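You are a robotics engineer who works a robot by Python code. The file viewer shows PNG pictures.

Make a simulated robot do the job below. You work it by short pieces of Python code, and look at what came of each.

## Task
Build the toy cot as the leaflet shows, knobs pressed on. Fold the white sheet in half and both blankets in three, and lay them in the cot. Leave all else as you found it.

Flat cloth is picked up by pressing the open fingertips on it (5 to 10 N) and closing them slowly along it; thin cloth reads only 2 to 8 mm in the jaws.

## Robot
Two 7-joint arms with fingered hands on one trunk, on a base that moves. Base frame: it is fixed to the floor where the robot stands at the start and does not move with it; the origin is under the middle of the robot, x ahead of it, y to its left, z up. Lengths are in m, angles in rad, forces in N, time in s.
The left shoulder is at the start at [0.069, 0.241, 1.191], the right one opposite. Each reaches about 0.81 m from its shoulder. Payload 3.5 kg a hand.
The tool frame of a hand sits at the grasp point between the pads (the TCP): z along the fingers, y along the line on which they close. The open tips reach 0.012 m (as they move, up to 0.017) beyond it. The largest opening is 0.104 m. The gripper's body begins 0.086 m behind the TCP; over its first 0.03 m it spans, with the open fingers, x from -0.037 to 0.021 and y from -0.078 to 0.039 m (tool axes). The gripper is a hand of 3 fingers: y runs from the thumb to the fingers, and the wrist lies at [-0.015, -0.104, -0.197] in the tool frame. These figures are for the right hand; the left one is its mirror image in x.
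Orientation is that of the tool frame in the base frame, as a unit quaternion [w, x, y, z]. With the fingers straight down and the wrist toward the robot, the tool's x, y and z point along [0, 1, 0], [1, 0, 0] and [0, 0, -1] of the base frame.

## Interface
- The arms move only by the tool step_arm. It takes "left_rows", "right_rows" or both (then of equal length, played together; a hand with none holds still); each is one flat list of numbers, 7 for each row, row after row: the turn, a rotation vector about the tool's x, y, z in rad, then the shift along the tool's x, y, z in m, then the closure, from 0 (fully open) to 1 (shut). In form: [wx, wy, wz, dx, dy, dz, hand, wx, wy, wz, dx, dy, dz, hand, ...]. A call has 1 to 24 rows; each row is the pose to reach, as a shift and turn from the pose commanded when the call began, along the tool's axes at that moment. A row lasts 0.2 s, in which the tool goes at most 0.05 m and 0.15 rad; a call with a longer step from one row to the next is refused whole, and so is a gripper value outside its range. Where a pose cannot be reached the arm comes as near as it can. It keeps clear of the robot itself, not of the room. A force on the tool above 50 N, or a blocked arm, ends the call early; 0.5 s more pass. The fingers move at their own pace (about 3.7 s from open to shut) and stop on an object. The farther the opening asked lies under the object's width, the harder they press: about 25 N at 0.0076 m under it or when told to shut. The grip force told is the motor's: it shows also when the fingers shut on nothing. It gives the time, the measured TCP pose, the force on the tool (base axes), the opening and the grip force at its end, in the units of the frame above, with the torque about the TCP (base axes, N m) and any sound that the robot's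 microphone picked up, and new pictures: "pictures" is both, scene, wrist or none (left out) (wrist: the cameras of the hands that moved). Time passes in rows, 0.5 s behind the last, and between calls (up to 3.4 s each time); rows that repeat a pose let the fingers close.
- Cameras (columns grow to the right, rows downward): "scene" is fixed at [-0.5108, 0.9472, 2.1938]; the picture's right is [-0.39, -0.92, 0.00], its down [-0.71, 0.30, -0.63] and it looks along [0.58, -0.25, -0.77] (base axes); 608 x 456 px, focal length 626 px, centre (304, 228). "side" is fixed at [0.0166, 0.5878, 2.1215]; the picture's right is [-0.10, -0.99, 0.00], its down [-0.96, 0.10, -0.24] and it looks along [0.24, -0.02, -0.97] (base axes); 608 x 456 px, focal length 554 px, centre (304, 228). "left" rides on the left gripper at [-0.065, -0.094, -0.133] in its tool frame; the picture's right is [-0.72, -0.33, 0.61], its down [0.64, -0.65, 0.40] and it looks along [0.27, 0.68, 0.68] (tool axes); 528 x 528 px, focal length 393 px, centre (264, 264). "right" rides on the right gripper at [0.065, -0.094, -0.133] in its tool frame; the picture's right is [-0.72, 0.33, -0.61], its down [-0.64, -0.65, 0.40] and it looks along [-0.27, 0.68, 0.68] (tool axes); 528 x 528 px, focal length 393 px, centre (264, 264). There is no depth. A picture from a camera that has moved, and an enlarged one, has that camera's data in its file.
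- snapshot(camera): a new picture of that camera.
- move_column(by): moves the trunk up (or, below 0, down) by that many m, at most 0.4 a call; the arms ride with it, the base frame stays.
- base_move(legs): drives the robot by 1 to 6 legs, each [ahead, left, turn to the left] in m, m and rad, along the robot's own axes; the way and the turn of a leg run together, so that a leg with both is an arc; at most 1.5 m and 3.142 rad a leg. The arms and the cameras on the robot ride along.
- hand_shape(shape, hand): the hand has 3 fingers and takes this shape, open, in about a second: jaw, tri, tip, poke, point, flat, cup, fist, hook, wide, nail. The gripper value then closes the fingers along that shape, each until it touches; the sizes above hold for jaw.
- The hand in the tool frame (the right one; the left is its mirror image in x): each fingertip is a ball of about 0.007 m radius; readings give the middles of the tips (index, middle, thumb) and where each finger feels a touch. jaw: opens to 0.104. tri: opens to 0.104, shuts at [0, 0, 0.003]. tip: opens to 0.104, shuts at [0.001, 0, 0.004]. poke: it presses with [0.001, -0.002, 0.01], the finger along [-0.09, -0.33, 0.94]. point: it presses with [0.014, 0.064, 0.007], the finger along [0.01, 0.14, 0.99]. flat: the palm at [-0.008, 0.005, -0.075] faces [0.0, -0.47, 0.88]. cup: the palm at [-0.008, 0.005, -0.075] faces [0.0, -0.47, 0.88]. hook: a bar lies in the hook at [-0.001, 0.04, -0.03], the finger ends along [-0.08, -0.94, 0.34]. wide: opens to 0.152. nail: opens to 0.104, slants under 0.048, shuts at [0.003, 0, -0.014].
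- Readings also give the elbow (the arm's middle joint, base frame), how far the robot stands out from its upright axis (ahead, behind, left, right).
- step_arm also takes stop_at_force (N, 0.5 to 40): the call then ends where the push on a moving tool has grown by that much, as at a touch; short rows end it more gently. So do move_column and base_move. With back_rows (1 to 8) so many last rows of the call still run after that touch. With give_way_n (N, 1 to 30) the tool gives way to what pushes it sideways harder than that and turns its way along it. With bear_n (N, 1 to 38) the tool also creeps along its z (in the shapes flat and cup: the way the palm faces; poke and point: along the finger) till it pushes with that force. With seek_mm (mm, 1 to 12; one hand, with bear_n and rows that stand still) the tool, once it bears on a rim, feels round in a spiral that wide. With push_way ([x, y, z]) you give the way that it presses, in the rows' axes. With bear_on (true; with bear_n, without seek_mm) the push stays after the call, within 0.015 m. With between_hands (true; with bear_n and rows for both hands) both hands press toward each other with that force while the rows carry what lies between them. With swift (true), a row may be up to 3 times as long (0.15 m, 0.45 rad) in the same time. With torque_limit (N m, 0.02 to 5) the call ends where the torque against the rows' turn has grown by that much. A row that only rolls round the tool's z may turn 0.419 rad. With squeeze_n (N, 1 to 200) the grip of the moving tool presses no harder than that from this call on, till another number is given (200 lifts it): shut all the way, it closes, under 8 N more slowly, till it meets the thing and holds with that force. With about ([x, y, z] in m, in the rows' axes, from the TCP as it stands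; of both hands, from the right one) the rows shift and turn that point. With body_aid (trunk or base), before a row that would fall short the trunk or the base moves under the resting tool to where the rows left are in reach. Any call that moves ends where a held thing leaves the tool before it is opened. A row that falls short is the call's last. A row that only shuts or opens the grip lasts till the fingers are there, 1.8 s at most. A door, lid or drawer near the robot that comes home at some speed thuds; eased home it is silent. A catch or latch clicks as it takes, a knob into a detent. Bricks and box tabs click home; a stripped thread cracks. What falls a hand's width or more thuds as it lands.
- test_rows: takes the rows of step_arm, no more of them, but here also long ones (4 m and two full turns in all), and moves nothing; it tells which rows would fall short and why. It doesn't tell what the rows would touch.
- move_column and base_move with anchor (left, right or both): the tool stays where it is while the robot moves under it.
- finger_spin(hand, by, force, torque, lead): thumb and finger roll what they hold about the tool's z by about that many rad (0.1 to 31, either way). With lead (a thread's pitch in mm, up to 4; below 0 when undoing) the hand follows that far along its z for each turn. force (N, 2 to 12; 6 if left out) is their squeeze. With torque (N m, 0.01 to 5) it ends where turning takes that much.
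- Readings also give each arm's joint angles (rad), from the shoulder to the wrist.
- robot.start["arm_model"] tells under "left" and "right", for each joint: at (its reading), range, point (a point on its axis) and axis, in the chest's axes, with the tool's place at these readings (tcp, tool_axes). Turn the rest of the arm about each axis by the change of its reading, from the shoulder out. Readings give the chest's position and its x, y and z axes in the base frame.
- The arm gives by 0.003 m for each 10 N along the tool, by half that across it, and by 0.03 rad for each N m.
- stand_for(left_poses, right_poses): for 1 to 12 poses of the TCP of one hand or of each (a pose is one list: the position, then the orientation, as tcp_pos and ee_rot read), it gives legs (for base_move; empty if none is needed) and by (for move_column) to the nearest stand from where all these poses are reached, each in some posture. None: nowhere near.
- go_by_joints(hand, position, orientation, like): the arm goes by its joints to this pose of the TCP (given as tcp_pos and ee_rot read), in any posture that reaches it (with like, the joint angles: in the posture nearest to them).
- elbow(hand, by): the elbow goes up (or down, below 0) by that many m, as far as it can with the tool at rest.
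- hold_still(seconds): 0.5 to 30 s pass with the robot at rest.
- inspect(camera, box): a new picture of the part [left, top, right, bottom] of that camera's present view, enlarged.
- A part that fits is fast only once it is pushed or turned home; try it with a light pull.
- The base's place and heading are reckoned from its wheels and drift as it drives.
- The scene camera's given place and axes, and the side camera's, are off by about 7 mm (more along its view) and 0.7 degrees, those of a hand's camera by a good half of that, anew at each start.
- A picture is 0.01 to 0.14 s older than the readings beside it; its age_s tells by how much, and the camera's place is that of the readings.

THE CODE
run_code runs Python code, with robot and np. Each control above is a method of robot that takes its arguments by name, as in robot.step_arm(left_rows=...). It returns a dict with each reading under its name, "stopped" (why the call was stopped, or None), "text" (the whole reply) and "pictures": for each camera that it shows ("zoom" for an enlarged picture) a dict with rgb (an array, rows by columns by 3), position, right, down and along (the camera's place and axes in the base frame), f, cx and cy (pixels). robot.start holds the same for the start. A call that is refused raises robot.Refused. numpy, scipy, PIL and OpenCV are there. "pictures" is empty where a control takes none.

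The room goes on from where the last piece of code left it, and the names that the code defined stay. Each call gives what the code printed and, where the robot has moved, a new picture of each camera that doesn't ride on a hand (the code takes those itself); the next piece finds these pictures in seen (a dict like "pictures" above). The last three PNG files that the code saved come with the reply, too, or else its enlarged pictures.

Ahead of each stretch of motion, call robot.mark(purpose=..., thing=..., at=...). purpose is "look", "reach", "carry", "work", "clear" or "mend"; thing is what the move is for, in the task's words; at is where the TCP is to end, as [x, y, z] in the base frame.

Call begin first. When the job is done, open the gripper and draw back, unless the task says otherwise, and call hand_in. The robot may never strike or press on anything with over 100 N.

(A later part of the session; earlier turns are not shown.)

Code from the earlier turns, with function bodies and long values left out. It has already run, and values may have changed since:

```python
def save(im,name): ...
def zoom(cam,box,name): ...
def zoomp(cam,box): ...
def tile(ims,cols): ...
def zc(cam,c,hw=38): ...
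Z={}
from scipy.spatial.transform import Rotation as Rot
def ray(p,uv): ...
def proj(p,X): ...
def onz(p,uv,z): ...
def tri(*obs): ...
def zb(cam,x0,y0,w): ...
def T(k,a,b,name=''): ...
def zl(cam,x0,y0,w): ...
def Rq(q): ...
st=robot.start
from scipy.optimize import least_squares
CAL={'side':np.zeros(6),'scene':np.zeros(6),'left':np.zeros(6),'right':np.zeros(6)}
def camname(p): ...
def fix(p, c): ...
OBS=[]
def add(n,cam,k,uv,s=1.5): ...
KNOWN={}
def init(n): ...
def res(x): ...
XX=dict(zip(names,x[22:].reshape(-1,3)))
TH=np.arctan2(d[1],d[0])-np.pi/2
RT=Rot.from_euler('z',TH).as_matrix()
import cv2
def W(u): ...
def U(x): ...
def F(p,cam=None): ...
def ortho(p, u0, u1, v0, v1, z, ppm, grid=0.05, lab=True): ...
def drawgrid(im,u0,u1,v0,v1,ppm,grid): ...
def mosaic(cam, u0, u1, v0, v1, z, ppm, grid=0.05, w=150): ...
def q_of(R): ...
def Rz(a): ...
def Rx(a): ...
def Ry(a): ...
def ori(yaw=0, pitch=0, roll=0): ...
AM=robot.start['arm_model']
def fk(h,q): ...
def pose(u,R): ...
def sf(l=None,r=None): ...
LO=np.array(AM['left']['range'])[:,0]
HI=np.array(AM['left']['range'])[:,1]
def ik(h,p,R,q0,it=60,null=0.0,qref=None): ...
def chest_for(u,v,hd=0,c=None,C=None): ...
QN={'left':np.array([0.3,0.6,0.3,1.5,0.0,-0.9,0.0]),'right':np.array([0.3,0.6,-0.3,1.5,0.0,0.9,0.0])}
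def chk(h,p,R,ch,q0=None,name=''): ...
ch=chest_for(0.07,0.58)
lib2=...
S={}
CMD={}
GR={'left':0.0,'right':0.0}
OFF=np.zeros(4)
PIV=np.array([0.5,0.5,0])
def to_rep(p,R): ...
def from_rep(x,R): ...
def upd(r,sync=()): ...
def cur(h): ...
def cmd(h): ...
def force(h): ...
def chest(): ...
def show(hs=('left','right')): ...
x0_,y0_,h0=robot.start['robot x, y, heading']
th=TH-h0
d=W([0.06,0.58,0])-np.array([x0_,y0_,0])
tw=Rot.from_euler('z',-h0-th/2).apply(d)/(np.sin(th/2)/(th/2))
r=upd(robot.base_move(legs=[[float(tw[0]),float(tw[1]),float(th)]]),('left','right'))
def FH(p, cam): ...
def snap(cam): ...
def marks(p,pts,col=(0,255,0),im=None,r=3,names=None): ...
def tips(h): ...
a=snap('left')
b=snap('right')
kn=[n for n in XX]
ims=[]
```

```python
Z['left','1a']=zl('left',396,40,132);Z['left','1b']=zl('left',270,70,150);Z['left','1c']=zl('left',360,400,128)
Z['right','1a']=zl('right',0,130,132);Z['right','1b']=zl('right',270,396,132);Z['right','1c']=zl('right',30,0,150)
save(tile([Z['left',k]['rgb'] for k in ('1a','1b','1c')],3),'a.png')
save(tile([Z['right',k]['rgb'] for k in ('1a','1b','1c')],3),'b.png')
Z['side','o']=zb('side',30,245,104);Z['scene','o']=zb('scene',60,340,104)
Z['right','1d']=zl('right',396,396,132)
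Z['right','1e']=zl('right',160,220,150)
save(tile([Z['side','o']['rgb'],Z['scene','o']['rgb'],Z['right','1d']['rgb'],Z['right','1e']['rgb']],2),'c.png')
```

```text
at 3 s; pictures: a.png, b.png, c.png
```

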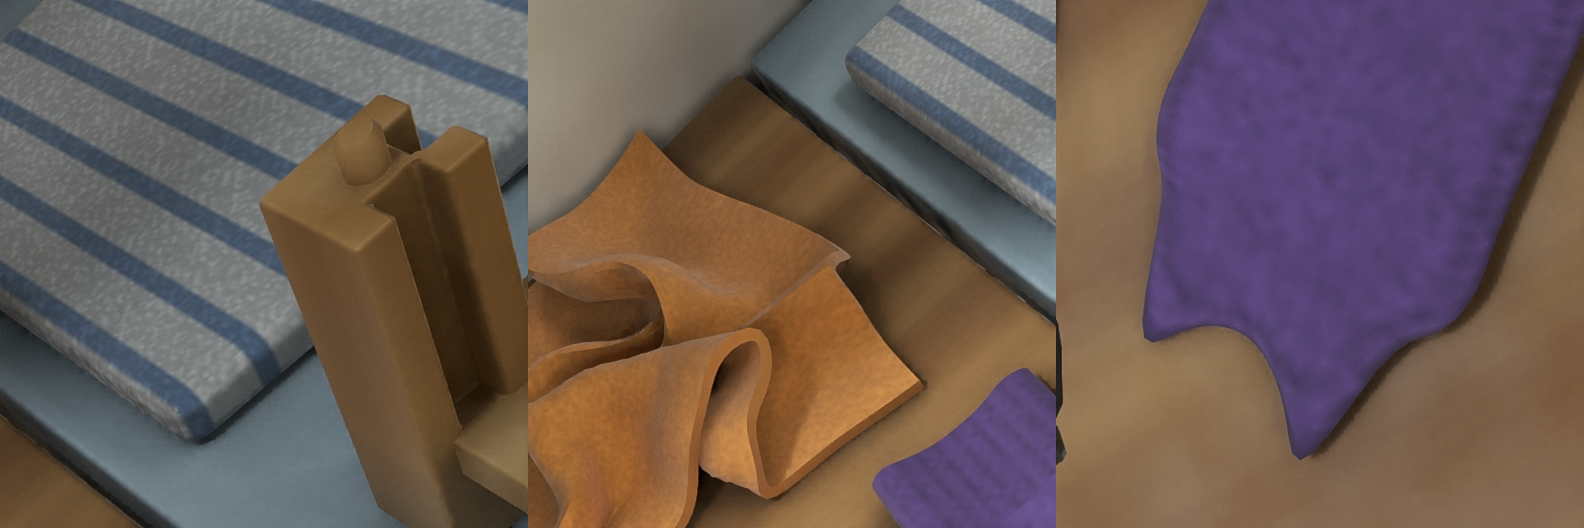

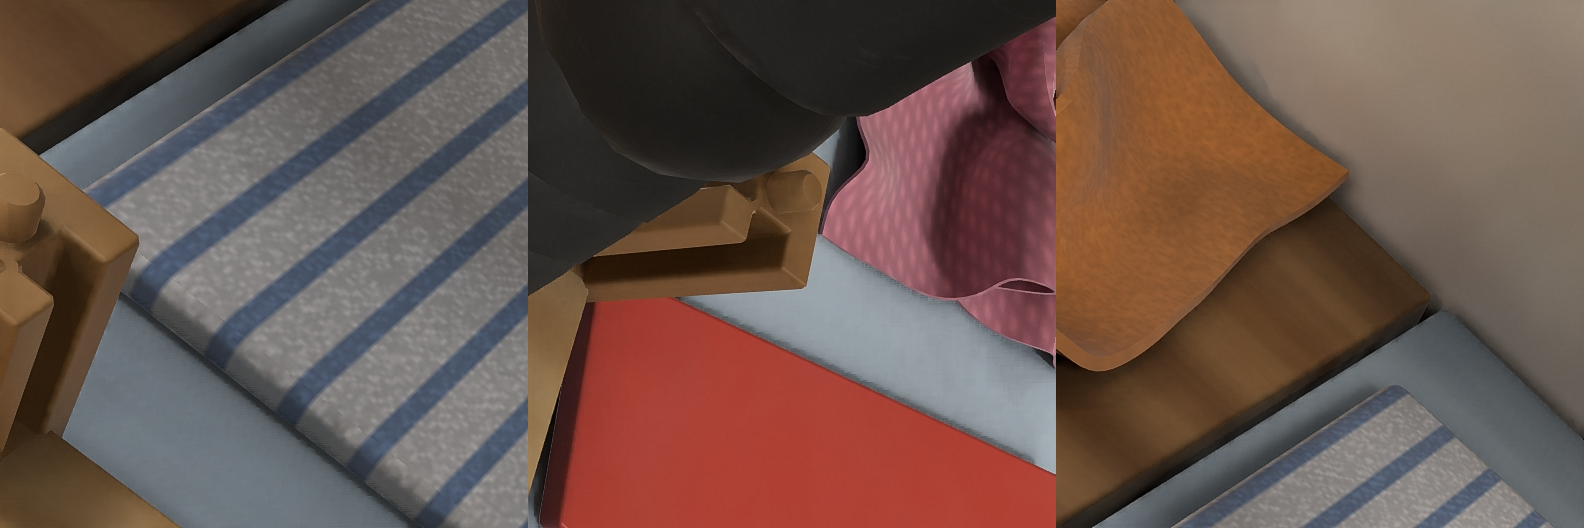

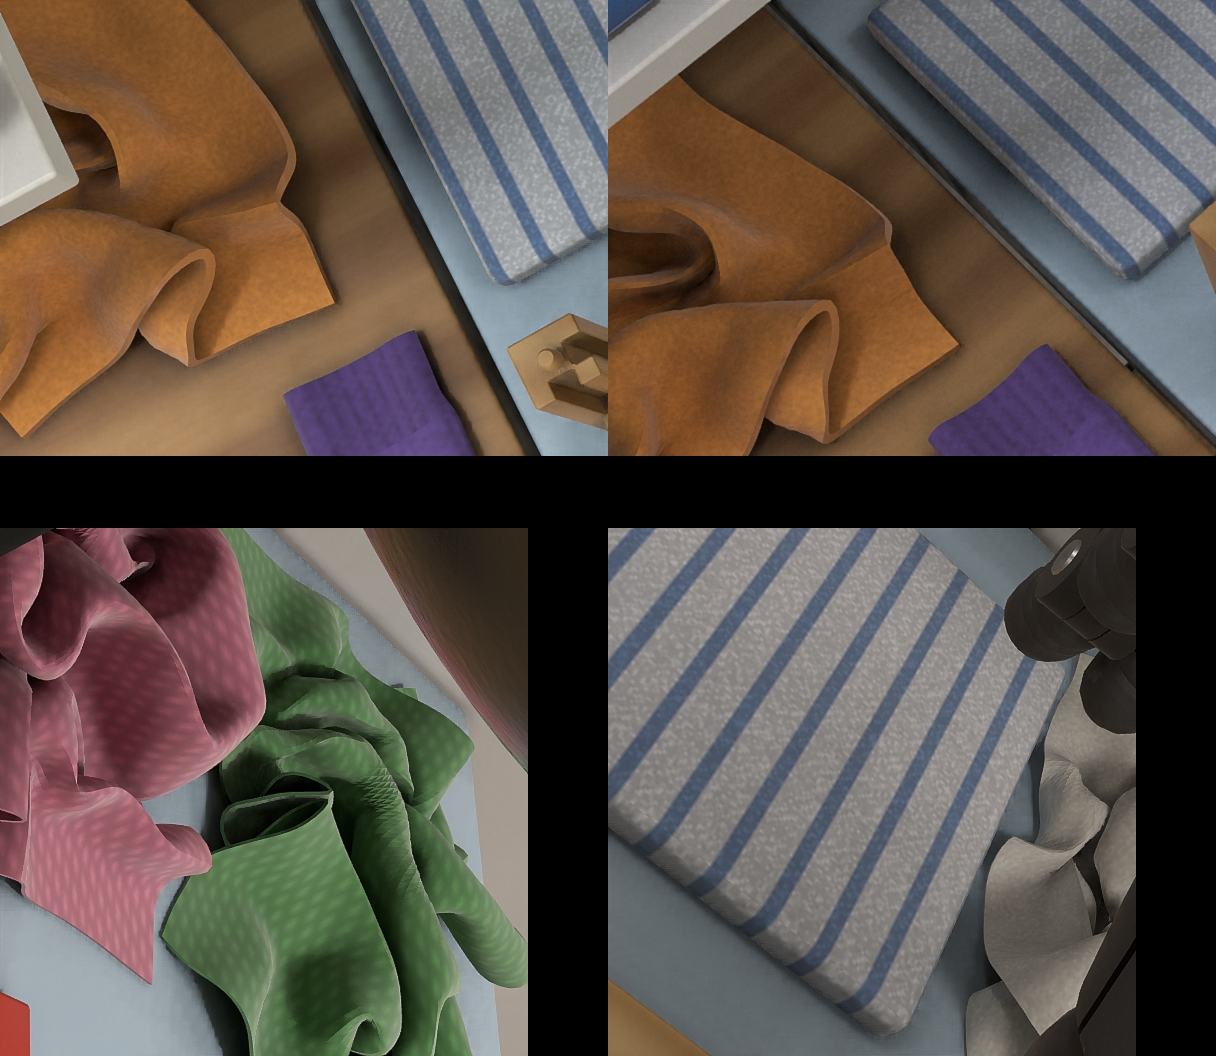

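```python
OB2=[(n,c,p,uv,s,0) for n,c,p,uv,s in OBS if not (n=='tFL' and c=='scene')]
KN2={n:(X,0) for n,X in KNOWN.items()}
def ad(n,cam,k,uv,s=2,stand=1): OB2.append((n,cam,Z[cam,k],np.array(uv,float),s,stand))
ad('Dout','left','1a',(261,203),3);ad('Ds','left','1a',(355,252),3);ad('Dinn','left','1a',(488,138),3);ad('Dl','left','1a',(381,95),3);ad('Dpeg','left','1a',(357,134),4)
ad('tFL','left','1b',(752-528,64),3);ad('o1','left','1b',(920-528,380));ad('o2','left','1b',(641-528,129));ad('s1','left','1b',(1027-528,368),3)
ad('s2','left','1c',(1148-1056,338),4);ad('s3','left','1c',(1301-1056,458),4)
ad('s2','side','h1left',(395,308));ad('s3','side','h1left',(464,354))
ad('o1','side','o',(333,302));ad('o1','scene','o',(958-608,344));ad('s1','side','o',(414,331));ad('s1','scene','o',(1046-608,344))
ad('o2','side','t3',(149,165));ad('o2','right','1c',(1349-1056,173));ad('tFL','right','1c',(1440-1056,310),3)
ad('Dl','right','1a',(138,236),3);ad('Dinn','right','1a',(14,325),4);ad('Dpeg','right','1a',(15,188),4)
ad('As','right','1b',(806-528,288),3);ad('Aout','right','1b',(829-528,166),3);ad('Apeg','right','1b',(806-528,187),4)
ad('pk','right','1d',(151,984-528));ad('gr','right','1d',(161,936-528),3);ad('r1b','right','1d',(30,1006-528),3)
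tl=np.array(S['left_tcp_pos'])+np.array(S['left_fingertips'])@Rq(S['left_ee_rot']).T
tr=np.array(S['right_tcp_pos'])+np.array(S['right_fingertips'])@Rq(S['right_ee_rot']).T
KN2['1li']=(tl[0],1);KN2['1lt']=(tl[2],1);KN2['1rt']=(tr[2],1)
ad('1li','side','h1left',(238,40),6);ad('1lt','side','h1left',(364,385),6);ad('1rt','scene','h1right',(1056-608,765-456),6)
OFFS={0:np.zeros(4),1:np.zeros(4)}
def BA(verbose=True):
    global OFF,XX
    stands=sorted(k for k in OFFS if k);cams=['side','scene','left','right']
    names=sorted({o[0] for o in OB2}-set(KN2))
    def init(n):
        if n in XX: return XX[n]
        ob=[(o[2],o[3]) for o in OB2 if o[0]==n]
        return tri(*ob)[0] if len(ob)>1 else onz(ob[0][0],ob[0][1],0.78)
    ns=len(stands)
    x0=np.concatenate([CAL[c] for c in cams]+[OFFS[k] for k in stands]+[[0.885,0.786,0.777,0.895]]+[init(n) for n in names])
    def unrep(o,X,M=None):
        D=Rot.from_euler('z',o[3]).as_matrix()
        return RT@(D.T@(RT.T@X-PIV-o[:3])+PIV),(None if M is None else RT@D.T@RT.T@M)
    def res(x):
        c={k:x[6*i:6*i+6] for i,k in enumerate(cams)};of={0:np.zeros(4)};of.update({k:x[24+4*i:28+4*i] for i,k in enumerate(stands)})
        zt,zb_,ztab,zp=x[24+4*ns:28+4*ns];X=dict(zip(names,x[28+4*ns:].reshape(-1,3)))
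        for n,(Y,s_) in KN2.items(): X[n]=unrep(of[s_],Y)[0]
        r=[];cache={}
        for n,cam,p,uv,s,s_ in OB2:
            if id(p) not in cache:
                q=fix(p,c[cam])
                if cam in('left','right'):
                    q['position'],M=unrep(of[s_],q['position'],np.array([q['right'],q['down'],q['along']]).T);q['right'],q['down'],q['along']=M.T
                cache[id(p)]=q
            r+=list((proj(cache[id(p)],X[n])-uv)/s)
        for k,s in (('side',1),('scene',1),('left',0.55),('right',0.55)):
            r+=list(c[k][:3]/(0.008*s))+list(c[k][3:]/(np.array([0.005,0.005,0.01])*s))
        for k in stands: r+=list(of[k]/[0.03,0.03,0.0003,0.03])
        for n in names:
            if n[0] in 'ABCD': r.append((X[n][2]-(zp if n.endswith('peg') else zt))/0.0005)
            elif n[0] in 'rw': r.append((X[n][2]-zb_)/0.0007)
            elif n[0]=='t': r.append((X[n][2]-ztab)/0.0005)
            elif n in('sh','pk','gr'): r.append((X[n][2]-ztab-0.002)/0.002)
        r.append((zb_-ztab-0.008)/0.001)
        r+=list(EXTRA(zt,zb_,ztab,zp))
        return np.array(r)
    sol=least_squares(res,x0,method='lm');x=sol.x
    for i,k in enumerate(cams): CAL[k]=x[6*i:6*i+6].copy()
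    for i,k in enumerate(stands): OFFS[k]=x[24+4*i:28+4*i].copy()
    XX.update(dict(zip(names,x[28+4*ns:].reshape(-1,3))));OFF=OFFS[stands[-1]].copy()
    cov=np.sqrt(np.diag(np.linalg.inv(sol.jac.T@sol.jac)))
    print('rms',np.sqrt(np.mean(sol.fun**2)),'\n',CAL,'\n',OFFS,'sd',cov[24:24+4*ns],'\nz',x[24+4*ns:28+4*ns],cov[24+4*ns:28+4*ns])
    for o,rr in zip(OB2,sol.fun[:2*len(OB2)].reshape(-1,2)):
        if np.abs(rr).max()>1.7: print(o[0],o[1],rr*o[4])
    for k in 'ABCD': print(k,U(XX[k+'peg']),U((XX[k+'inn']+XX[k+'out']+XX[k+'l']+XX[k+'s'])/4))
EXTRA=lambda *a:[]
BA()
for n in XX:
    if n[0] in 'rwt': print(n,U(XX[n]))
```

```text
rms 0.4612009498202929 
 {'side': array([ 0.0015, -0.0001, -0.002 , -0.0046, -0.0022, -0.0054]), 'scene': array([0.0014, 0.0021, 0.0063, 0.004 , 0.0039, 0.0052]), 'left': array([ 0.0047, -0.003 ,  0.0042, -0.0036, -0.0009, -0.0003]), 'right': array([-0.    , -0.0064, -0.001 , -0.0016,  0.0013,  0.0017])} 
 {0: array([0., 0., 0., 0.]), 1: array([-0.0013,  0.0139, -0.    , -0.004 ])} sd [0.002  0.0031 0.0003 0.0031] 
z [0.8864 0.7901 0.7819 0.8959] [0.0023 0.0027 0.0028 0.0023]
A [0.5792 0.4892 0.8958] [0.5798 0.4886 0.8864]
B [0.3699 0.4895 0.8959] [0.3706 0.489  0.8864]
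C [0.3707 0.8082 0.8959] [0.3708 0.808  0.8864]
D [0.5801 0.8082 0.8958] [0.5799 0.808  0.8864]
r1a [0.5864 0.4564 0.7903]
r1b [0.6181 0.2661 0.7907]
r1c [0.5595 0.256  0.79  ]
r1d [0.5283 0.4464 0.7901]
r2a [0.6021 0.1821 0.79  ]
r2b [0.5415 0.1804 0.7901]
r2c [ 0.6013 -0.0127  0.7902]
r2d [ 0.5427 -0.0135  0.7903]
tFL [0.8796 0.8522 0.782 ]
tFR [ 0.8811 -0.0428  0.782 ]
tNL [0.3261 0.8521 0.7819]
tNR [ 0.3255 -0.0428  0.7819]
w1a [0.4865 0.435  0.7899]
w1b [0.4276 0.4349 0.79  ]
at 3 s; pictures: none, as the robot has not moved
```

```python
def view(cam,u0,u1,v0,v1,z,ppm,grid=0.01,zs=None):
    # one enlarged picture that covers the region, rectified on height z
    hand=cam in('left','right')
    p0=snap(cam);p0=FH(p0,cam) if hand else F(p0)
    cs=proj(p0,np.array([W([u,v,z]) for u in (u0,u1) for v in (v0,v1)]))
    Wd,H=(528,528) if hand else (608,456)
    lo=np.clip(cs.min(0)-3,0,[Wd,H]);hi=np.clip(cs.max(0)+3,0,[Wd,H])
    w=max(hi[0]-lo[0],(hi[1]-lo[1])*Wd/H,Wd/8);w=min(Wd,int(np.ceil(w/4)*4));h_=w*H//Wd
    c=(lo+hi)/2;x0=int(np.clip(c[0]-w/2,0,Wd-w));y0=int(np.clip(c[1]-h_/2,0,H-h_))
    p=zoomp(cam,[x0,y0,x0+w,y0+h_]) if w<Wd else snap(cam)
    p=FH(p,cam) if hand else F(p);global LASTP;LASTP=p
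    return ortho(p,u0,u1,v0,v1,z,ppm,grid)
save(tile([view(c,0.63,0.84,0.49,0.60,0.79,4000) for c in ('side','scene','right')],3),'a.png')
save(tile([view(c,0.63,0.84,0.78,0.87,0.79,4000) for c in ('side','scene','right','left')],4),'b.png')
```

```text
at 3 s; pictures: a.png, b.png
```

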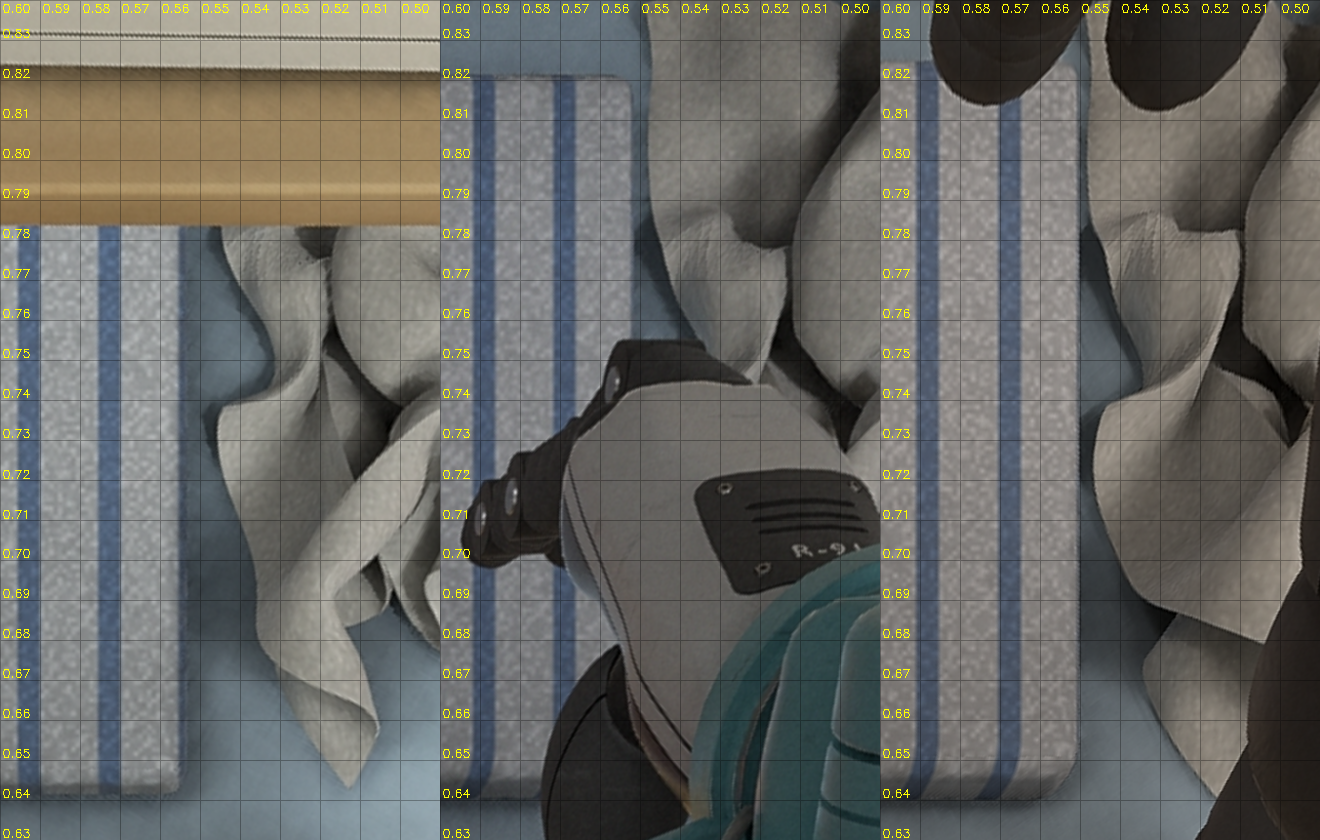

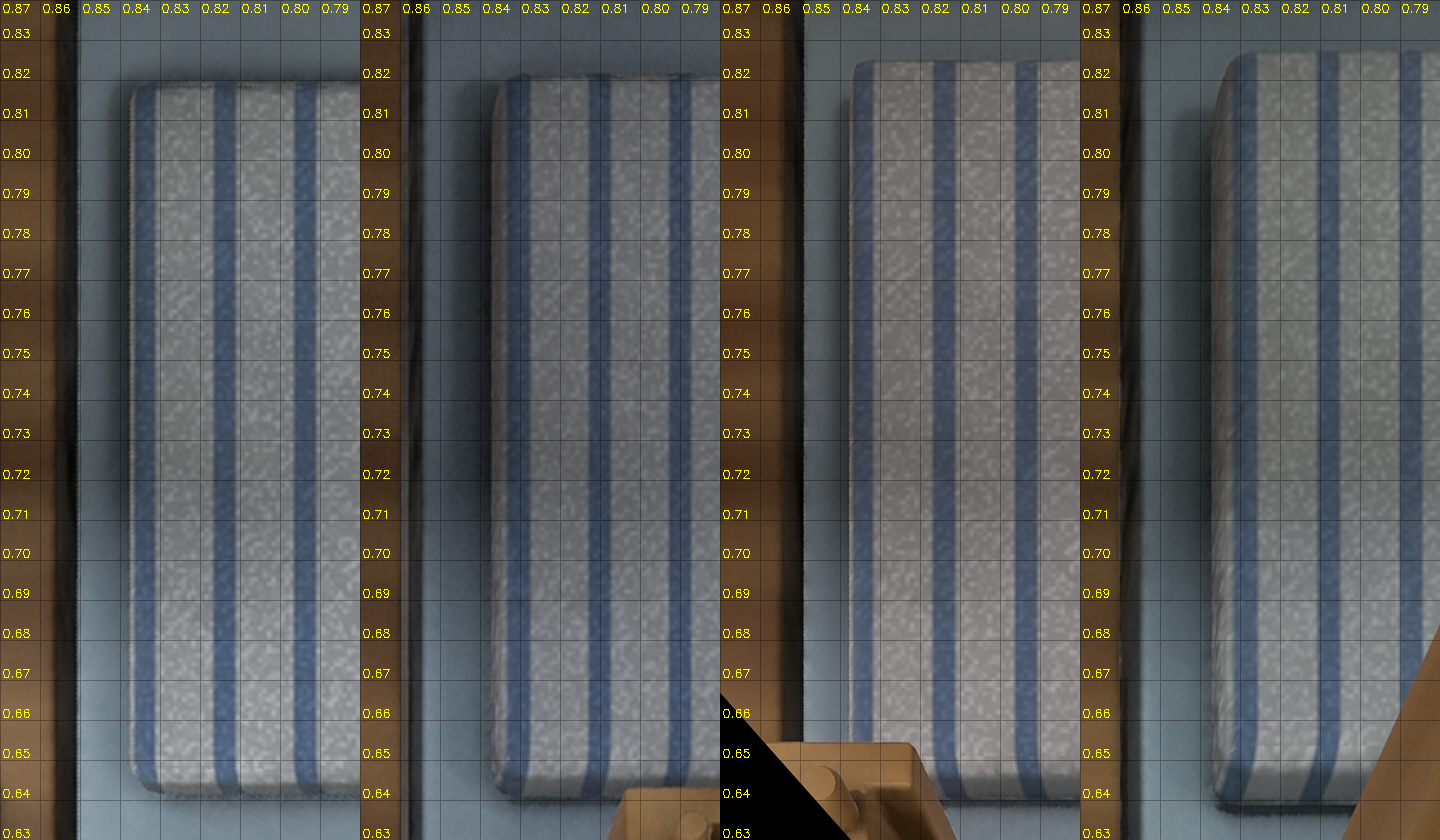

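```python
Z['side','sf']=zb('side',105,190,64);Z['scene','sf']=zb('scene',140,238,64);Z['right','sf']=zl('right',370,0,158)
Z['side','arm']=zb('side',140,190,240)
save(tile([Z['side','sf']['rgb'],Z['scene','sf']['rgb'],Z['right','sf']['rgb'],Z['side','arm']['rgb']],2),'a.png')
save(tile([view('side',0.33,0.63,0.28,0.78,1.21,2000,0.05),view('scene',0.33,0.63,0.28,0.78,1.21,2000,0.05)],1),'b.png')
```

```text
at 3 s; pictures: a.png, b.png
```

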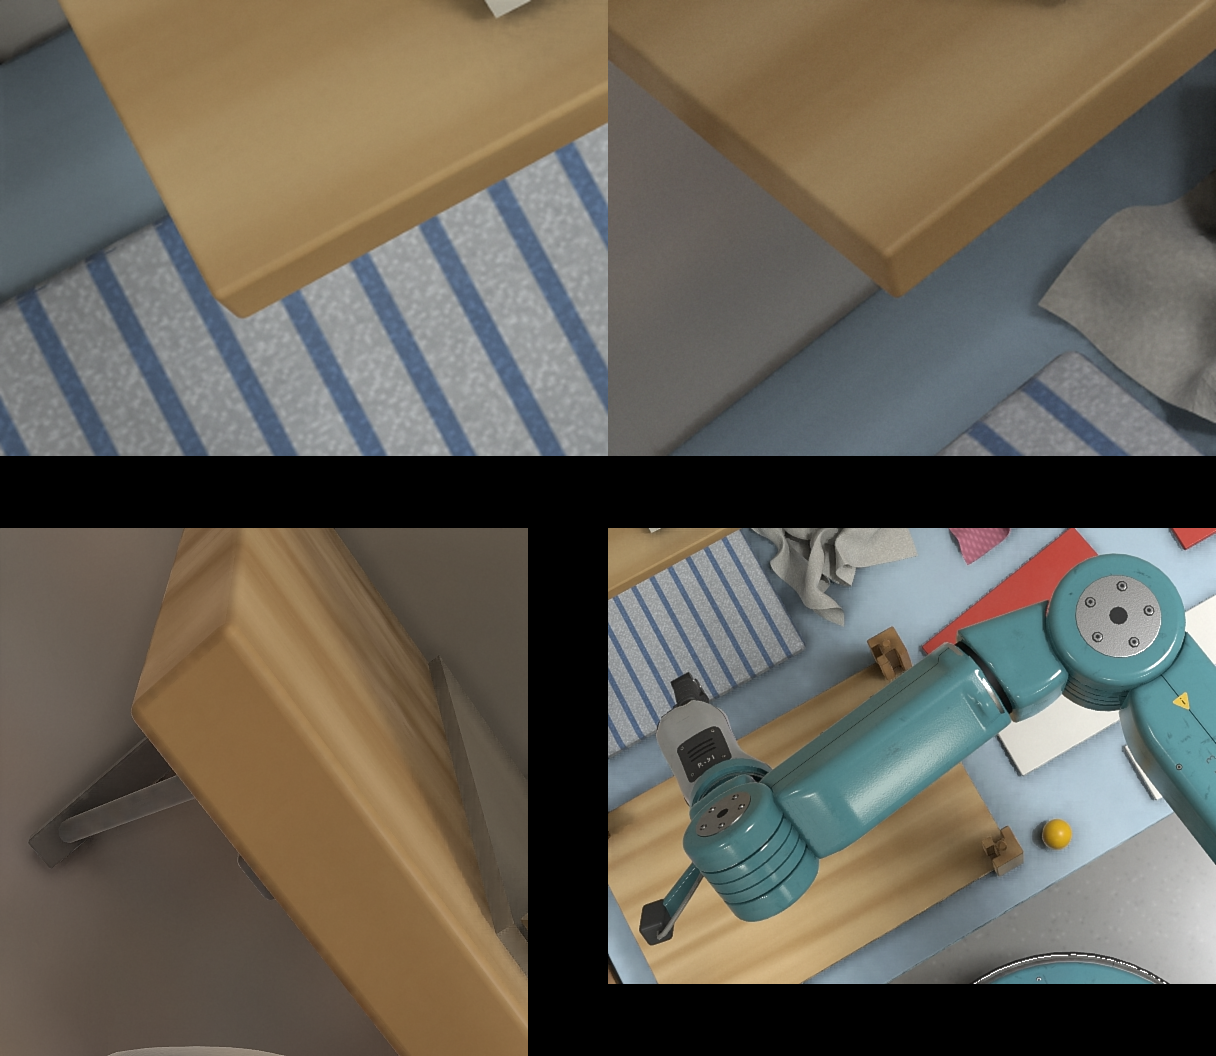

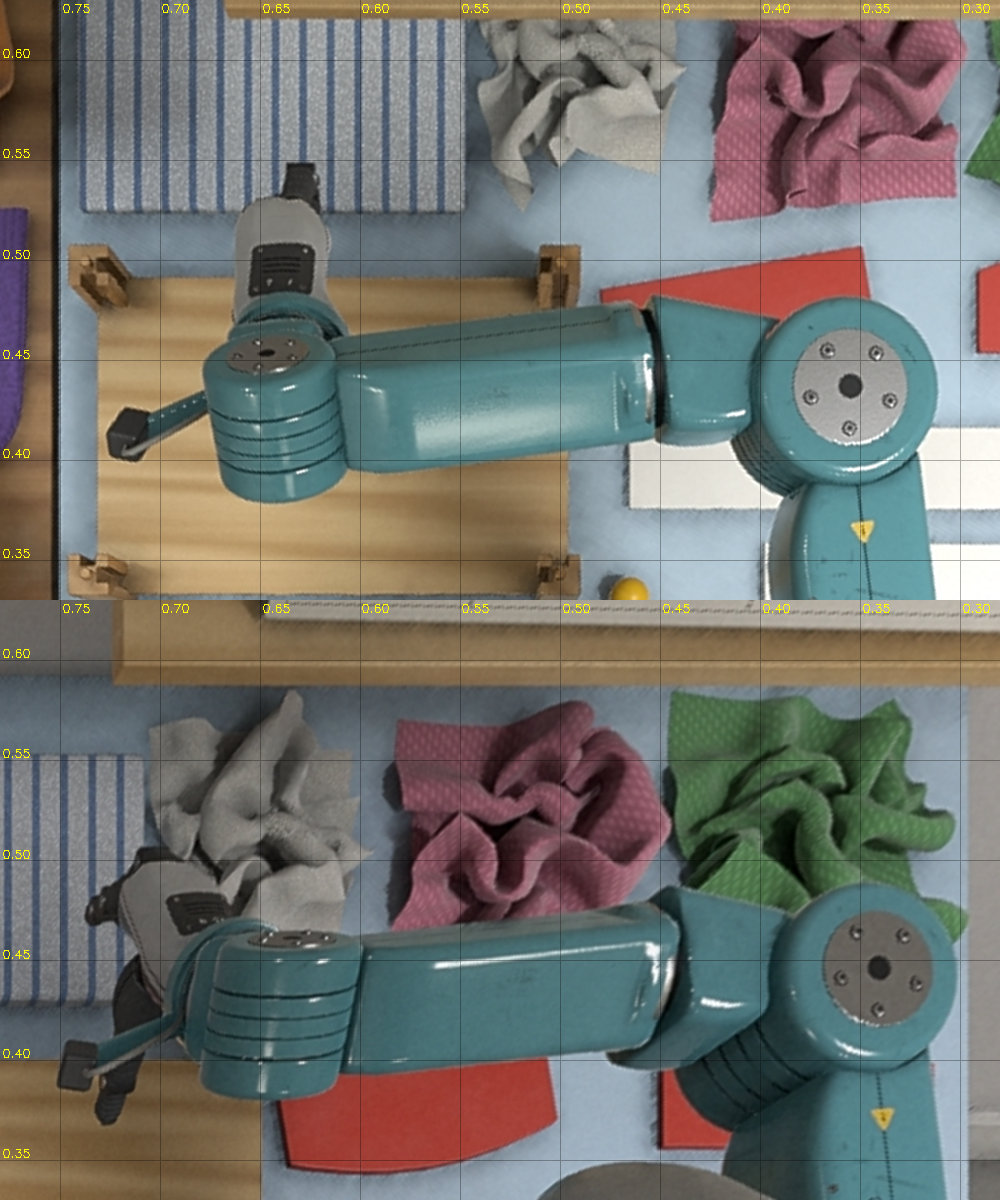

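```python
for n,a,b,c in (('low',(241,319),(289,298),(131,184)),('up',(222,292),(280,255),(228,99))):
    X,e=tri((F(Z['side','sf']),a),(F(Z['scene','sf']),b),(FH(Z['right','sf'],'right'),c));print(n,U(X),e)
lib3='''
from scipy.ndimage import gaussian_filter1d
def slerp(R0,R1,s): return Rot.from_rotvec(s*Rot.from_matrix(R1@R0.T).as_rotvec()).as_matrix()@R0
def ang(R0,R1): return np.linalg.norm(Rot.from_matrix(R1@R0.T).as_rotvec())
def gclos(w): return float(np.clip(1-w/0.104,0,1))
def plan(wps,v=0.042,w=0.13,rnd=0.7,n=None,ease=True,start=None):
    """wps: {hand:[(p,R,g),...]} equal counts; None keeps the previous value. Gives per-hand lists of rows (p,R,g)."""
    hs=list(wps);K={}
    for h in hs:
        p,R=cmd(h) if not start else start[h][:2];g=GR[h] if not start else start[h][2];K[h]=[(p,R,g)]
        for wp in wps[h]:
            wp=list(wp)+[None]*(3-len(wp))
            p=p if wp[0] is None else np.array(wp[0],float);R=R if wp[1] is None else wp[1];g=g if wp[2] is None else wp[2]
            K[h].append((p,R,g))
    m=len(K[hs[0]])-1;vs=np.broadcast_to(v,(m,))
    dur=np.array([max(max(np.linalg.norm(K[h][i+1][0]-K[h][i][0])/vs[i],ang(K[h][i][1],K[h][i+1][1])/w,0.3) for h in hs) for i in range(m)])
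    T=np.r_[0,np.cumsum(dur)];N=400;tt=np.linspace(0,T[-1],N);out={}
    n=n or int(np.ceil(T[-1]+(1.5 if ease else 0)))
    s=np.arange(1,n+1)/n
    if ease:
        a=min(1.5/n,0.5);vv=1/(1-a)
        s=np.where(s<a,vv*s*s/(2*a),np.where(s>1-a,1-vv*(1-s)**2/(2*a),vv*(s-a/2)))
    for h in hs:
        Pp=np.array([np.interp(tt,T,[k[0][j] for k in K[h]]) for j in range(3)]).T
        idx=np.clip(np.searchsorted(T,tt,side='right')-1,0,m-1)
        Q=np.array([Rot.from_matrix(slerp(K[h][i][1],K[h][i+1][1],(t-T[i])/dur[i])).as_quat() for t,i in zip(tt,idx)])
        for i in range(1,N):
            if Q[i]@Q[i-1]<0: Q[i]*=-1
        A=np.c_[Pp,Q]
        if rnd and m>1:
            sg=rnd/T[-1]*N;E=np.r_[2*A[0]-A[:0:-1],A,2*A[-1]-A[-2::-1]];A=gaussian_filter1d(E,sg,axis=0,mode='nearest')[N-1:2*N-1]
        rows=[]
        for x_ in s:
            a_=np.array([np.interp(x_*T[-1],tt,A[:,j]) for j in range(7)])
            i=min(np.searchsorted(T,x_*T[-1]-1e-9,side='right')-1,m-1)
            rows.append((a_[:3],Rot.from_quat(a_[3:]).as_matrix(),K[h][max(i,0)+1][2]))
        rows[-1]=K[h][-1];out[h]=rows
    return out
def flat(h,rows):
    p0,R0=CMD[h];o=[]
    for p,R,g in rows:
        x_,Rr=to_rep(p,R);o+=list(Rot.from_matrix(R0.T@Rr).as_rotvec())+list(R0.T@(x_-p0))+[g]
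    return [float(a) for a in o]
def test(pl,k=1):
    kw={}
    for h,rows in pl.items():
        step=max(k,int(np.ceil(len(rows)/24)));rr=rows[::-1][::step][::-1];kw[h+'_rows']=flat(h,rr)
    t=robot.test_rows(**kw)['text'];print('test:',t);return t
def run(pl,quiet=False,sync=None,**kw):
    hs=list(pl);n=len(pl[hs[0]]);parts=int(np.ceil(n/24));b=np.linspace(0,n,parts+1).round().astype(int)
    for i in range(parts):
        r=robot.step_arm(**{h+'_rows':flat(h,pl[h][b[i]:b[i+1]]) for h in hs},**kw);upd(r)
        bad=r['stopped'] is not None
        for h in hs:
            p,R,g=pl[h][b[i+1]-1];CMD[h]=to_rep(p,R);GR[h]=g
            if np.linalg.norm(CMD[h][0]-S[h+'_tcp_pos'])>0.006 and not kw.get('bear_n'): bad=True
        if bad or kw.get('bear_n') or sync: upd(r,hs)
        if bad: break
    if not quiet or bad: show(hs)
    return r
def go(wps,v=0.042,w=0.13,rnd=0.7,n=None,ease=True,hold=0,**kw):
    pl=plan(wps,v,w,rnd,n,ease)
    for h in pl: pl[h]+= [pl[h][-1]]*hold
    return run(pl,**kw)
def mark(purpose,thing,at): robot.mark(purpose=purpose,thing=thing,at=[float(a) for a in to_rep(at,np.eye(3))[0]])
ZT=0.780;ZP=0.885
BOX={'shelf':([0.668,0.12,1.08],[0.9,0.69,1.10]),'leaflet':([0.69,0.15,1.10],[0.9,0.63,1.37]),'sockshelf':([0.66,0.865,1.05],[0.9,1.5,1.18]),'table':([0.325,-0.045,0.70],[0.9,1.6,ZT]),'wall':([0.885,-2,0],[1.2,3,3])}
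for k_,(u_,v_) in dict(A=(0.58,0.489),B=(0.37,0.489),C=(0.37,0.809),D=(0.58,0.809)).items(): BOX[k_]=([u_-0.014,v_-0.014,ZT],[u_+0.014,v_+0.014,0.896])
BOX['plate']=([0.362,0.482,ZT],[0.588,0.816,0.827])
def spheres(h,p,R,g):
    m=1 if h=='right' else -1;o=0.059-0.052*g
    L=[('tip',[0.006,o,0.003],0.007),('tip',[-0.011,o,0.003],0.007),('tip',[0,-o,0.002],0.007),
       ('fing',[0.009,o+0.008,-0.025],0.01),('fing',[-0.014,o+0.008,-0.025],0.01),('fing',[0.012,0.5*o+0.028,-0.055],0.011),('fing',[-0.017,0.5*o+0.028,-0.055],0.011),
       ('thumb',[0,-o-0.004,-0.03],0.012),('thumb',[0,-0.5*o-0.018,-0.065],0.018),
       ('palm',[0.002,0.018,-0.097],0.021),('palm',[-0.018,0.018,-0.097],0.021),('palm',[-0.008,-0.018,-0.11],0.031),('flange',[-0.015,-0.06,-0.138],0.04),('wrist',[-0.015,-0.104,-0.197],0.052),('cam',[0.068,-0.101,-0.14],0.02)]
    return [(n,p+R@(np.array(c)*[m,1,1]),r) for n,c,r in L]
def dbox(x_,b): 
    d=np.maximum(np.array(b[0])-x_,x_-np.array(b[1]));return np.linalg.norm(np.maximum(d,0))+min(d.max(),0)
def clear(pl,thr=0.025):
    res={}
    for h,rows in pl.items():
        for i,(p,R,g) in enumerate(rows):
            for n,c,r in spheres(h,p,R,g):
                for bn,b in BOX.items():
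                    d=dbox(c,b)-r
                    if d<thr and d<res.get((h,bn),(9,))[0]: res[h,bn]=(round(d,4),n,i)
    if len(pl)==2:
        for i,(a,b) in enumerate(zip(pl['left'],pl['right'])):
            for n,c,r in spheres('left',*a):
                for n2,c2,r2 in spheres('right',*b):
                    d=np.linalg.norm(c-c2)-r-r2
                    if d<thr and d<res.get('hands',(9,))[0]: res['hands']=(round(d,4),n,n2,i)
    print('rows',len(next(iter(pl.values()))),'close:',{k:tuple(float(a) if isinstance(a,float) else a for a in v) for k,v in res.items()})
'''
exec(lib3)
g=gclos(0.035)
RL=ori(0,0,-7)@Rz(0);RR=ori(0,0,7)
pl=plan({'left':[([0.56,0.93,0.96],ori(),g),([0.68,0.875,0.88],RL,g),([0.731,0.856,0.825],RL,g),([0.731,0.852,0.79],RL,g)],
         'right':[([0.60,0.59,0.94],ori(),g),([0.68,0.555,0.86],RR,g),([0.731,0.545,0.825],RR,g),([0.731,0.545,0.79],RR,g)]})
clear(pl);test(pl)
```

```text
low [0.6659 0.6824 1.094 ] 0.00027386881902630416
up [0.6663 0.6816 1.1101] 0.0005105996126490675
rows 12 close: {('left', 'sockshelf'): (-0.0003, 'wrist', 9), ('left', 'table'): (-0.0013, 'tip', 11), ('right', 'table'): (-0.0013, 'tip', 11)}
test: every row is in reach
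left fingertips at the last pose, as now bent (base frame): [[0.359, 1.109, 0.788], [0.353, 1.125, 0.785], [0.25, 1.066, 0.788]]
right fingertips at the last pose, as now bent (base frame): [[0.48, 0.841, 0.788], [0.488, 0.826, 0.784], [0.377, 0.787, 0.788]]
at 3 s; pictures: scene, side
```

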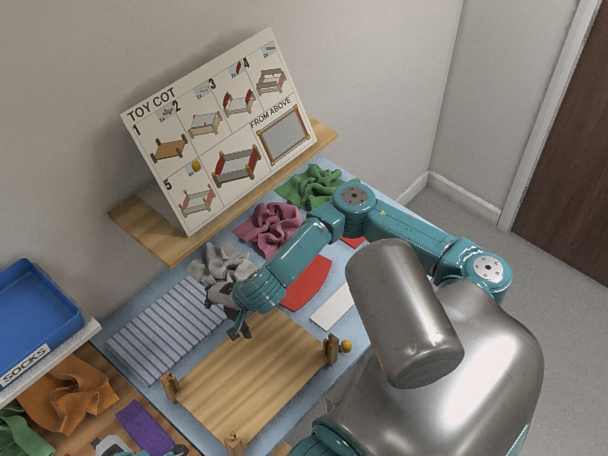

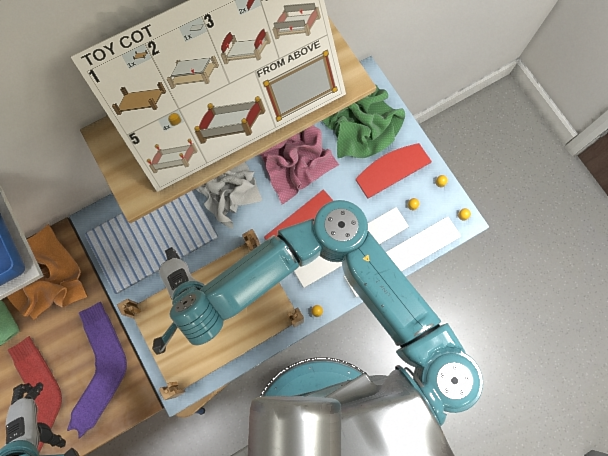

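```python
Z['side','ss']=zb('side',0,240,64);Z['scene','ss']=zb('scene',56,300,64)
save(tile([Z['side','ss']['rgb'],Z['scene','ss']['rgb']],2),'a.png')
X,e=tri((F(Z['side','t3']),(131,322)),(F(Z['scene','t3']),(256,243)));print(U(X),e)
```

```text
[0.6549 0.867  1.1031] 0.0016188470156110408
at 3 s; pictures: a.png
```

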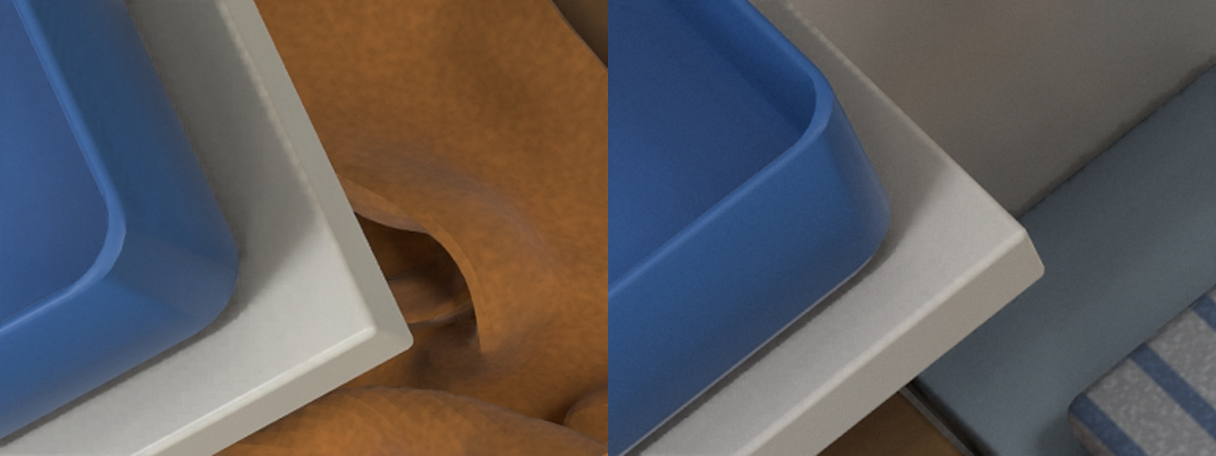

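```python
for a,b in (((413,343),(436,270)),((373,328),(416,228))):
    X,e=tri((F(Z['side','ss']),a),(F(Z['scene','ss']),b));print(U(X),e)
BOX['shelf']=([0.666,0.12,1.093],[0.9,0.683,1.111]);BOX['sockshelf']=([0.656,0.867,1.093],[0.9,1.5,1.18])
g=gclos(0.035)
RL=ori(0,0,-7)@Rz(0);RR=ori(0,0,7)
# yaw so that index and thumb stand on one line along the mattress end
def yawfix(h,R,g):
    m=1 if h=='right' else -1;o=0.059-0.052*g
    d=R@(np.array([0.006*m,o,0.0035])-np.array([0,-o,0.0025]));return Rz(-np.degrees(np.arctan2(d[1],d[0])))@R
RL=yawfix('left',RL,g);RR=yawfix('right',RR,g)
for h,R in(('left',RL),('right',RR)): print(h,[np.round(c,4) for n,c,r in spheres(h,np.zeros(3),R,g)[:3]])
pl=plan({'left':[([0.56,0.93,0.96],ori(),g),([0.68,0.875,0.87],RL,g),([0.731,0.854,0.825],RL,g),([0.731,0.854,0.803],RL,g)],
         'right':[([0.60,0.59,0.94],ori(),g),([0.68,0.555,0.86],RR,g),([0.731,0.541,0.825],RR,g),([0.731,0.541,0.803],RR,g)]})
clear(pl,0.04);test(pl)
stt={'left':(np.array([0.731,0.848,0.793]),RL,g),'right':(np.array([0.731,0.545,0.793]),RR,g)}
D=[[-0.015,0,0.035],[-0.035,0,0.085],[-0.055,0,0.125],[-0.10,-0.01,0.14],[-0.22,-0.047,0.135],[-0.256,-0.047,0.11],[-0.256,-0.047,0.06]]
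pl2=plan({h:[(stt[h][0]+d,) for d in D] for h in stt},v=0.03,start=stt)
clear(pl2,0.04);test(pl2)
for p,R,_ in pl2['left']: print(np.round([p[0]-0.086,p[2]-0.013],3),end=' ')
```

```text
[0.656  0.8684 1.095 ] 0.0002060755440401298
[0.6561 0.8683 1.112 ] 9.465862309735403e-05
left [array([ 0.0251, -0.0033, -0.0022]), array([ 0.023 ,  0.0135, -0.0043]), array([-0.0243, -0.0033, -0.002 ])]
right [array([ 0.0251,  0.0033, -0.0022]), array([ 0.023 , -0.0135, -0.0043]), array([-0.0243,  0.0033, -0.002 ])]
rows 12 close: {('left', 'sockshelf'): (0.0279, 'wrist', 9), ('left', 'table'): (0.0117, 'tip', 11), ('right', 'shelf'): (0.0375, 'wrist', 9), ('right', 'table'): (0.0117, 'tip', 11)}
test: every row is in reach
left fingertips at the last pose, as now bent (base frame): [[0.355, 1.118, 0.801], [0.347, 1.133, 0.798], [0.252, 1.062, 0.801]]
right fingertips at the last pose, as now bent (base frame): [[0.485, 0.831, 0.801], [0.491, 0.815, 0.797], [0.376, 0.79, 0.801]]
rows 15 close: {('left', 'table'): (0.0109, 'tip', 0), ('left', 'sockshelf'): (0.021, 'wrist', 3), ('left', 'D'): (0.0218, 'tip', 9), ('left', 'plate'): (0.0147, 'tip', 14), ('right', 'table'): (0.0109, 'tip', 0), ('right', 'shelf'): (0.0299, 'wrist', 2), ('right', 'A'): (0.0218, 'tip', 9), ('right', 'plate'): (0.0147, 'tip', 14)}
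test: every row is in reach
left fingertips at the last pose, as now bent (base frame): [[0.144, 0.963, 0.851], [0.136, 0.978, 0.848], [0.042, 0.907, 0.851]]
right fingertips at the last pose, as now bent (base frame): [[0.27, 0.685, 0.851], [0.276, 0.67, 0.848], [0.161, 0.645, 0.851]]
[0.641 0.789] [0.63  0.815] [0.619 0.842] [0.607 0.87 ] [0.592 0.894] [0.57 0.91] [0.543 0.917] [0.514 0.919] [0.486 0.918] [0.457 0.916] [0.429 0.912] [0.405 0.898] [0.392 0.876] [0.389 0.85 ] [0.389 0.84 ]
at 3 s; pictures: scene, side
```

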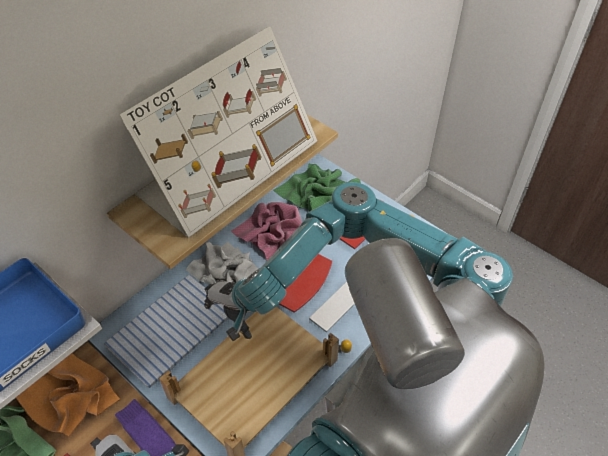

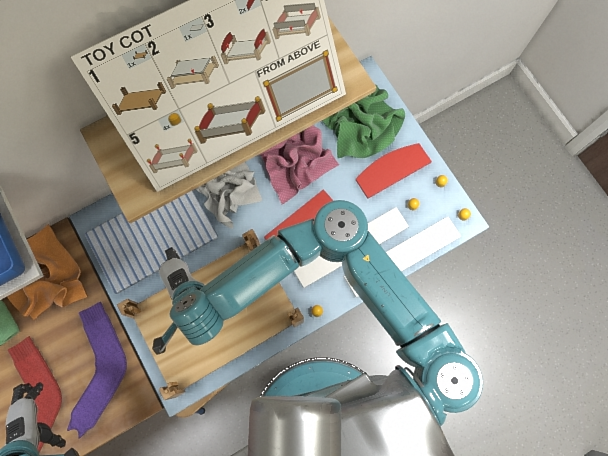

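```python
mark('reach','mattress',[0.731,0.696,0.795])
pl=plan({'left':[([0.56,0.93,0.96],ori(),g),([0.68,0.875,0.865],RL,g),([0.731,0.854,0.815],RL,g)],
         'right':[([0.60,0.59,0.94],ori(),g),([0.68,0.555,0.865],RR,g),([0.731,0.541,0.815],RR,g)]},v=0.035)
clear(pl,0.04)
r=run(pl,pictures='wrist')
print(S['left_fingertips'],S['right_fingertips'])
def hv(h,pts=(),names=None):
    p=FH(snap(h),h);return marks(p,list(tips(h))+list(pts))
mc=[[u,v,0.798] for u in (0.645,0.731,0.817) for v in (0.556,0.837)]
save(tile([hv('left',mc),hv('right',mc)],2),'a.png')
```

```text
rows 13 close: {('left', 'sockshelf'): (0.0315, 'wrist', 10), ('left', 'table'): (0.0237, 'tip', 12), ('right', 'shelf'): (0.039, 'wrist', 10), ('right', 'table'): (0.0237, 'tip', 12)}
t 6.9 stopped None
  left p [0.7311 0.854  0.815 ] err mm [ 0.1 -0.   0. ] deg [ 0.4  0.1 -0.2] F [-1.1 -0.2 -0.5] w 0.0362 g 0.0 q [ 0.92  0.36 -0.46  1.03  0.47 -1.03  0.36] elb [0.35 0.91 1.01]
  right p [0.7307 0.5402 0.8145] err mm [-0.3 -0.8 -0.5] deg [-0.2  0.1 -0.1] F [-0.6  0.6  0. ] w 0.0362 g 0.1 q [ 1.38  0.06 -1.63  0.81 -2.34  0.87 -1.9 ] elb [0.42 0.35 1.09]
  | left joints allow a turn about the tool's z of: [0.698, -1.047]
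  | right joints allow a turn about the tool's z of: [0.524, -0.524]
[[-0.0058, 0.0246, 0.0037], [0.0111, 0.025, 0.0031], [0.0002, -0.0257, 0.0036]] [[0.0062, 0.0243, 0.0039], [-0.0117, 0.0239, 0.0033], [-0.0001, -0.0248, 0.0024]]
at 7 s; pictures: scene, side, a.png
```

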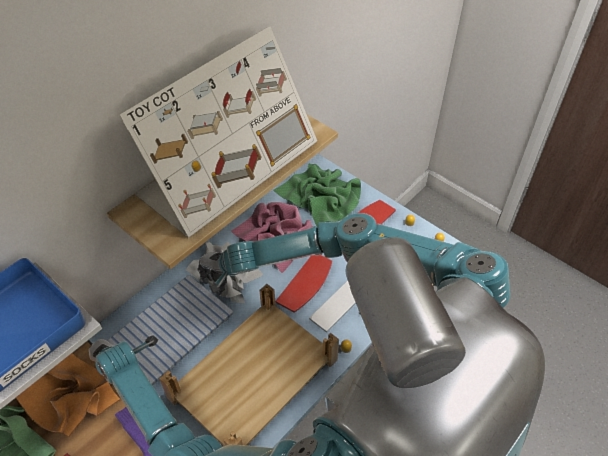

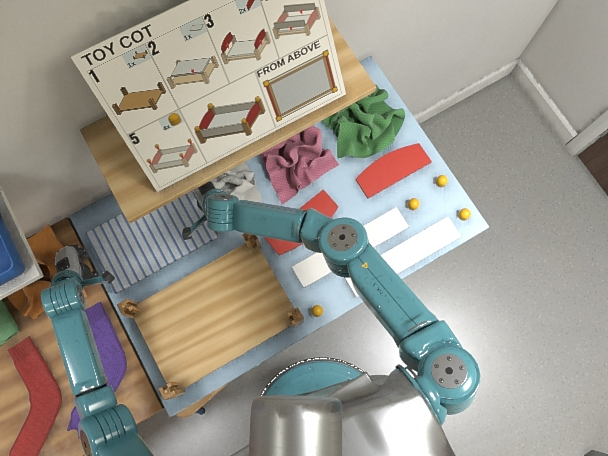

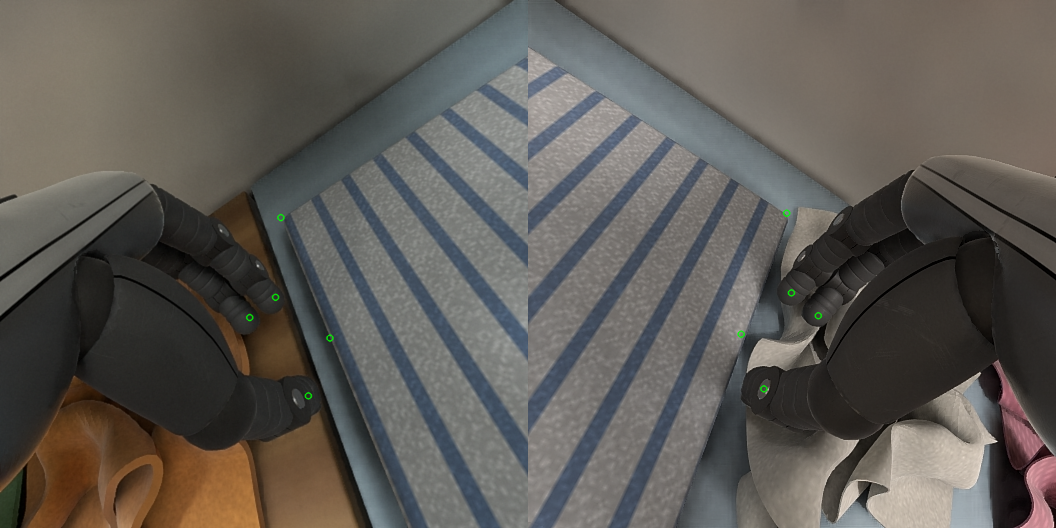

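```python
Z['left','2t']=zl('left',190,240,220);Z['right','2t']=zl('right',118,240,220)
save(tile([marks(FH(Z['left','2t'],'left'),tips('left'),r=4),marks(FH(Z['right','2t'],'right'),tips('right'),r=4)],2),'a.png')
Z['left','2a']=zl('left',230,160,132);Z['right','2a']=zl('right',200,160,132)
save(tile([marks(FH(Z['left','2a'],'left'),mc+[U(XX['tFL'])]),marks(FH(Z['right','2a'],'right'),mc)],2),'b.png')
ims=[]
for h in ('left','right'):
  for c in ('side','scene'):
    p0=F(snap(c));uv=proj(p0,W(cur(h)[0]));uv=np.clip(uv,[40,30],[568,426])
    p=zb(c,int(uv[0]-40),int(uv[1]-30),80);Z[c,'h2'+h]=p
    ims.append(marks(F(p),tips(h),r=22))
save(tile(ims,2),'c.png')
```

```text
at 7 s; pictures: a.png, b.png, c.png
```

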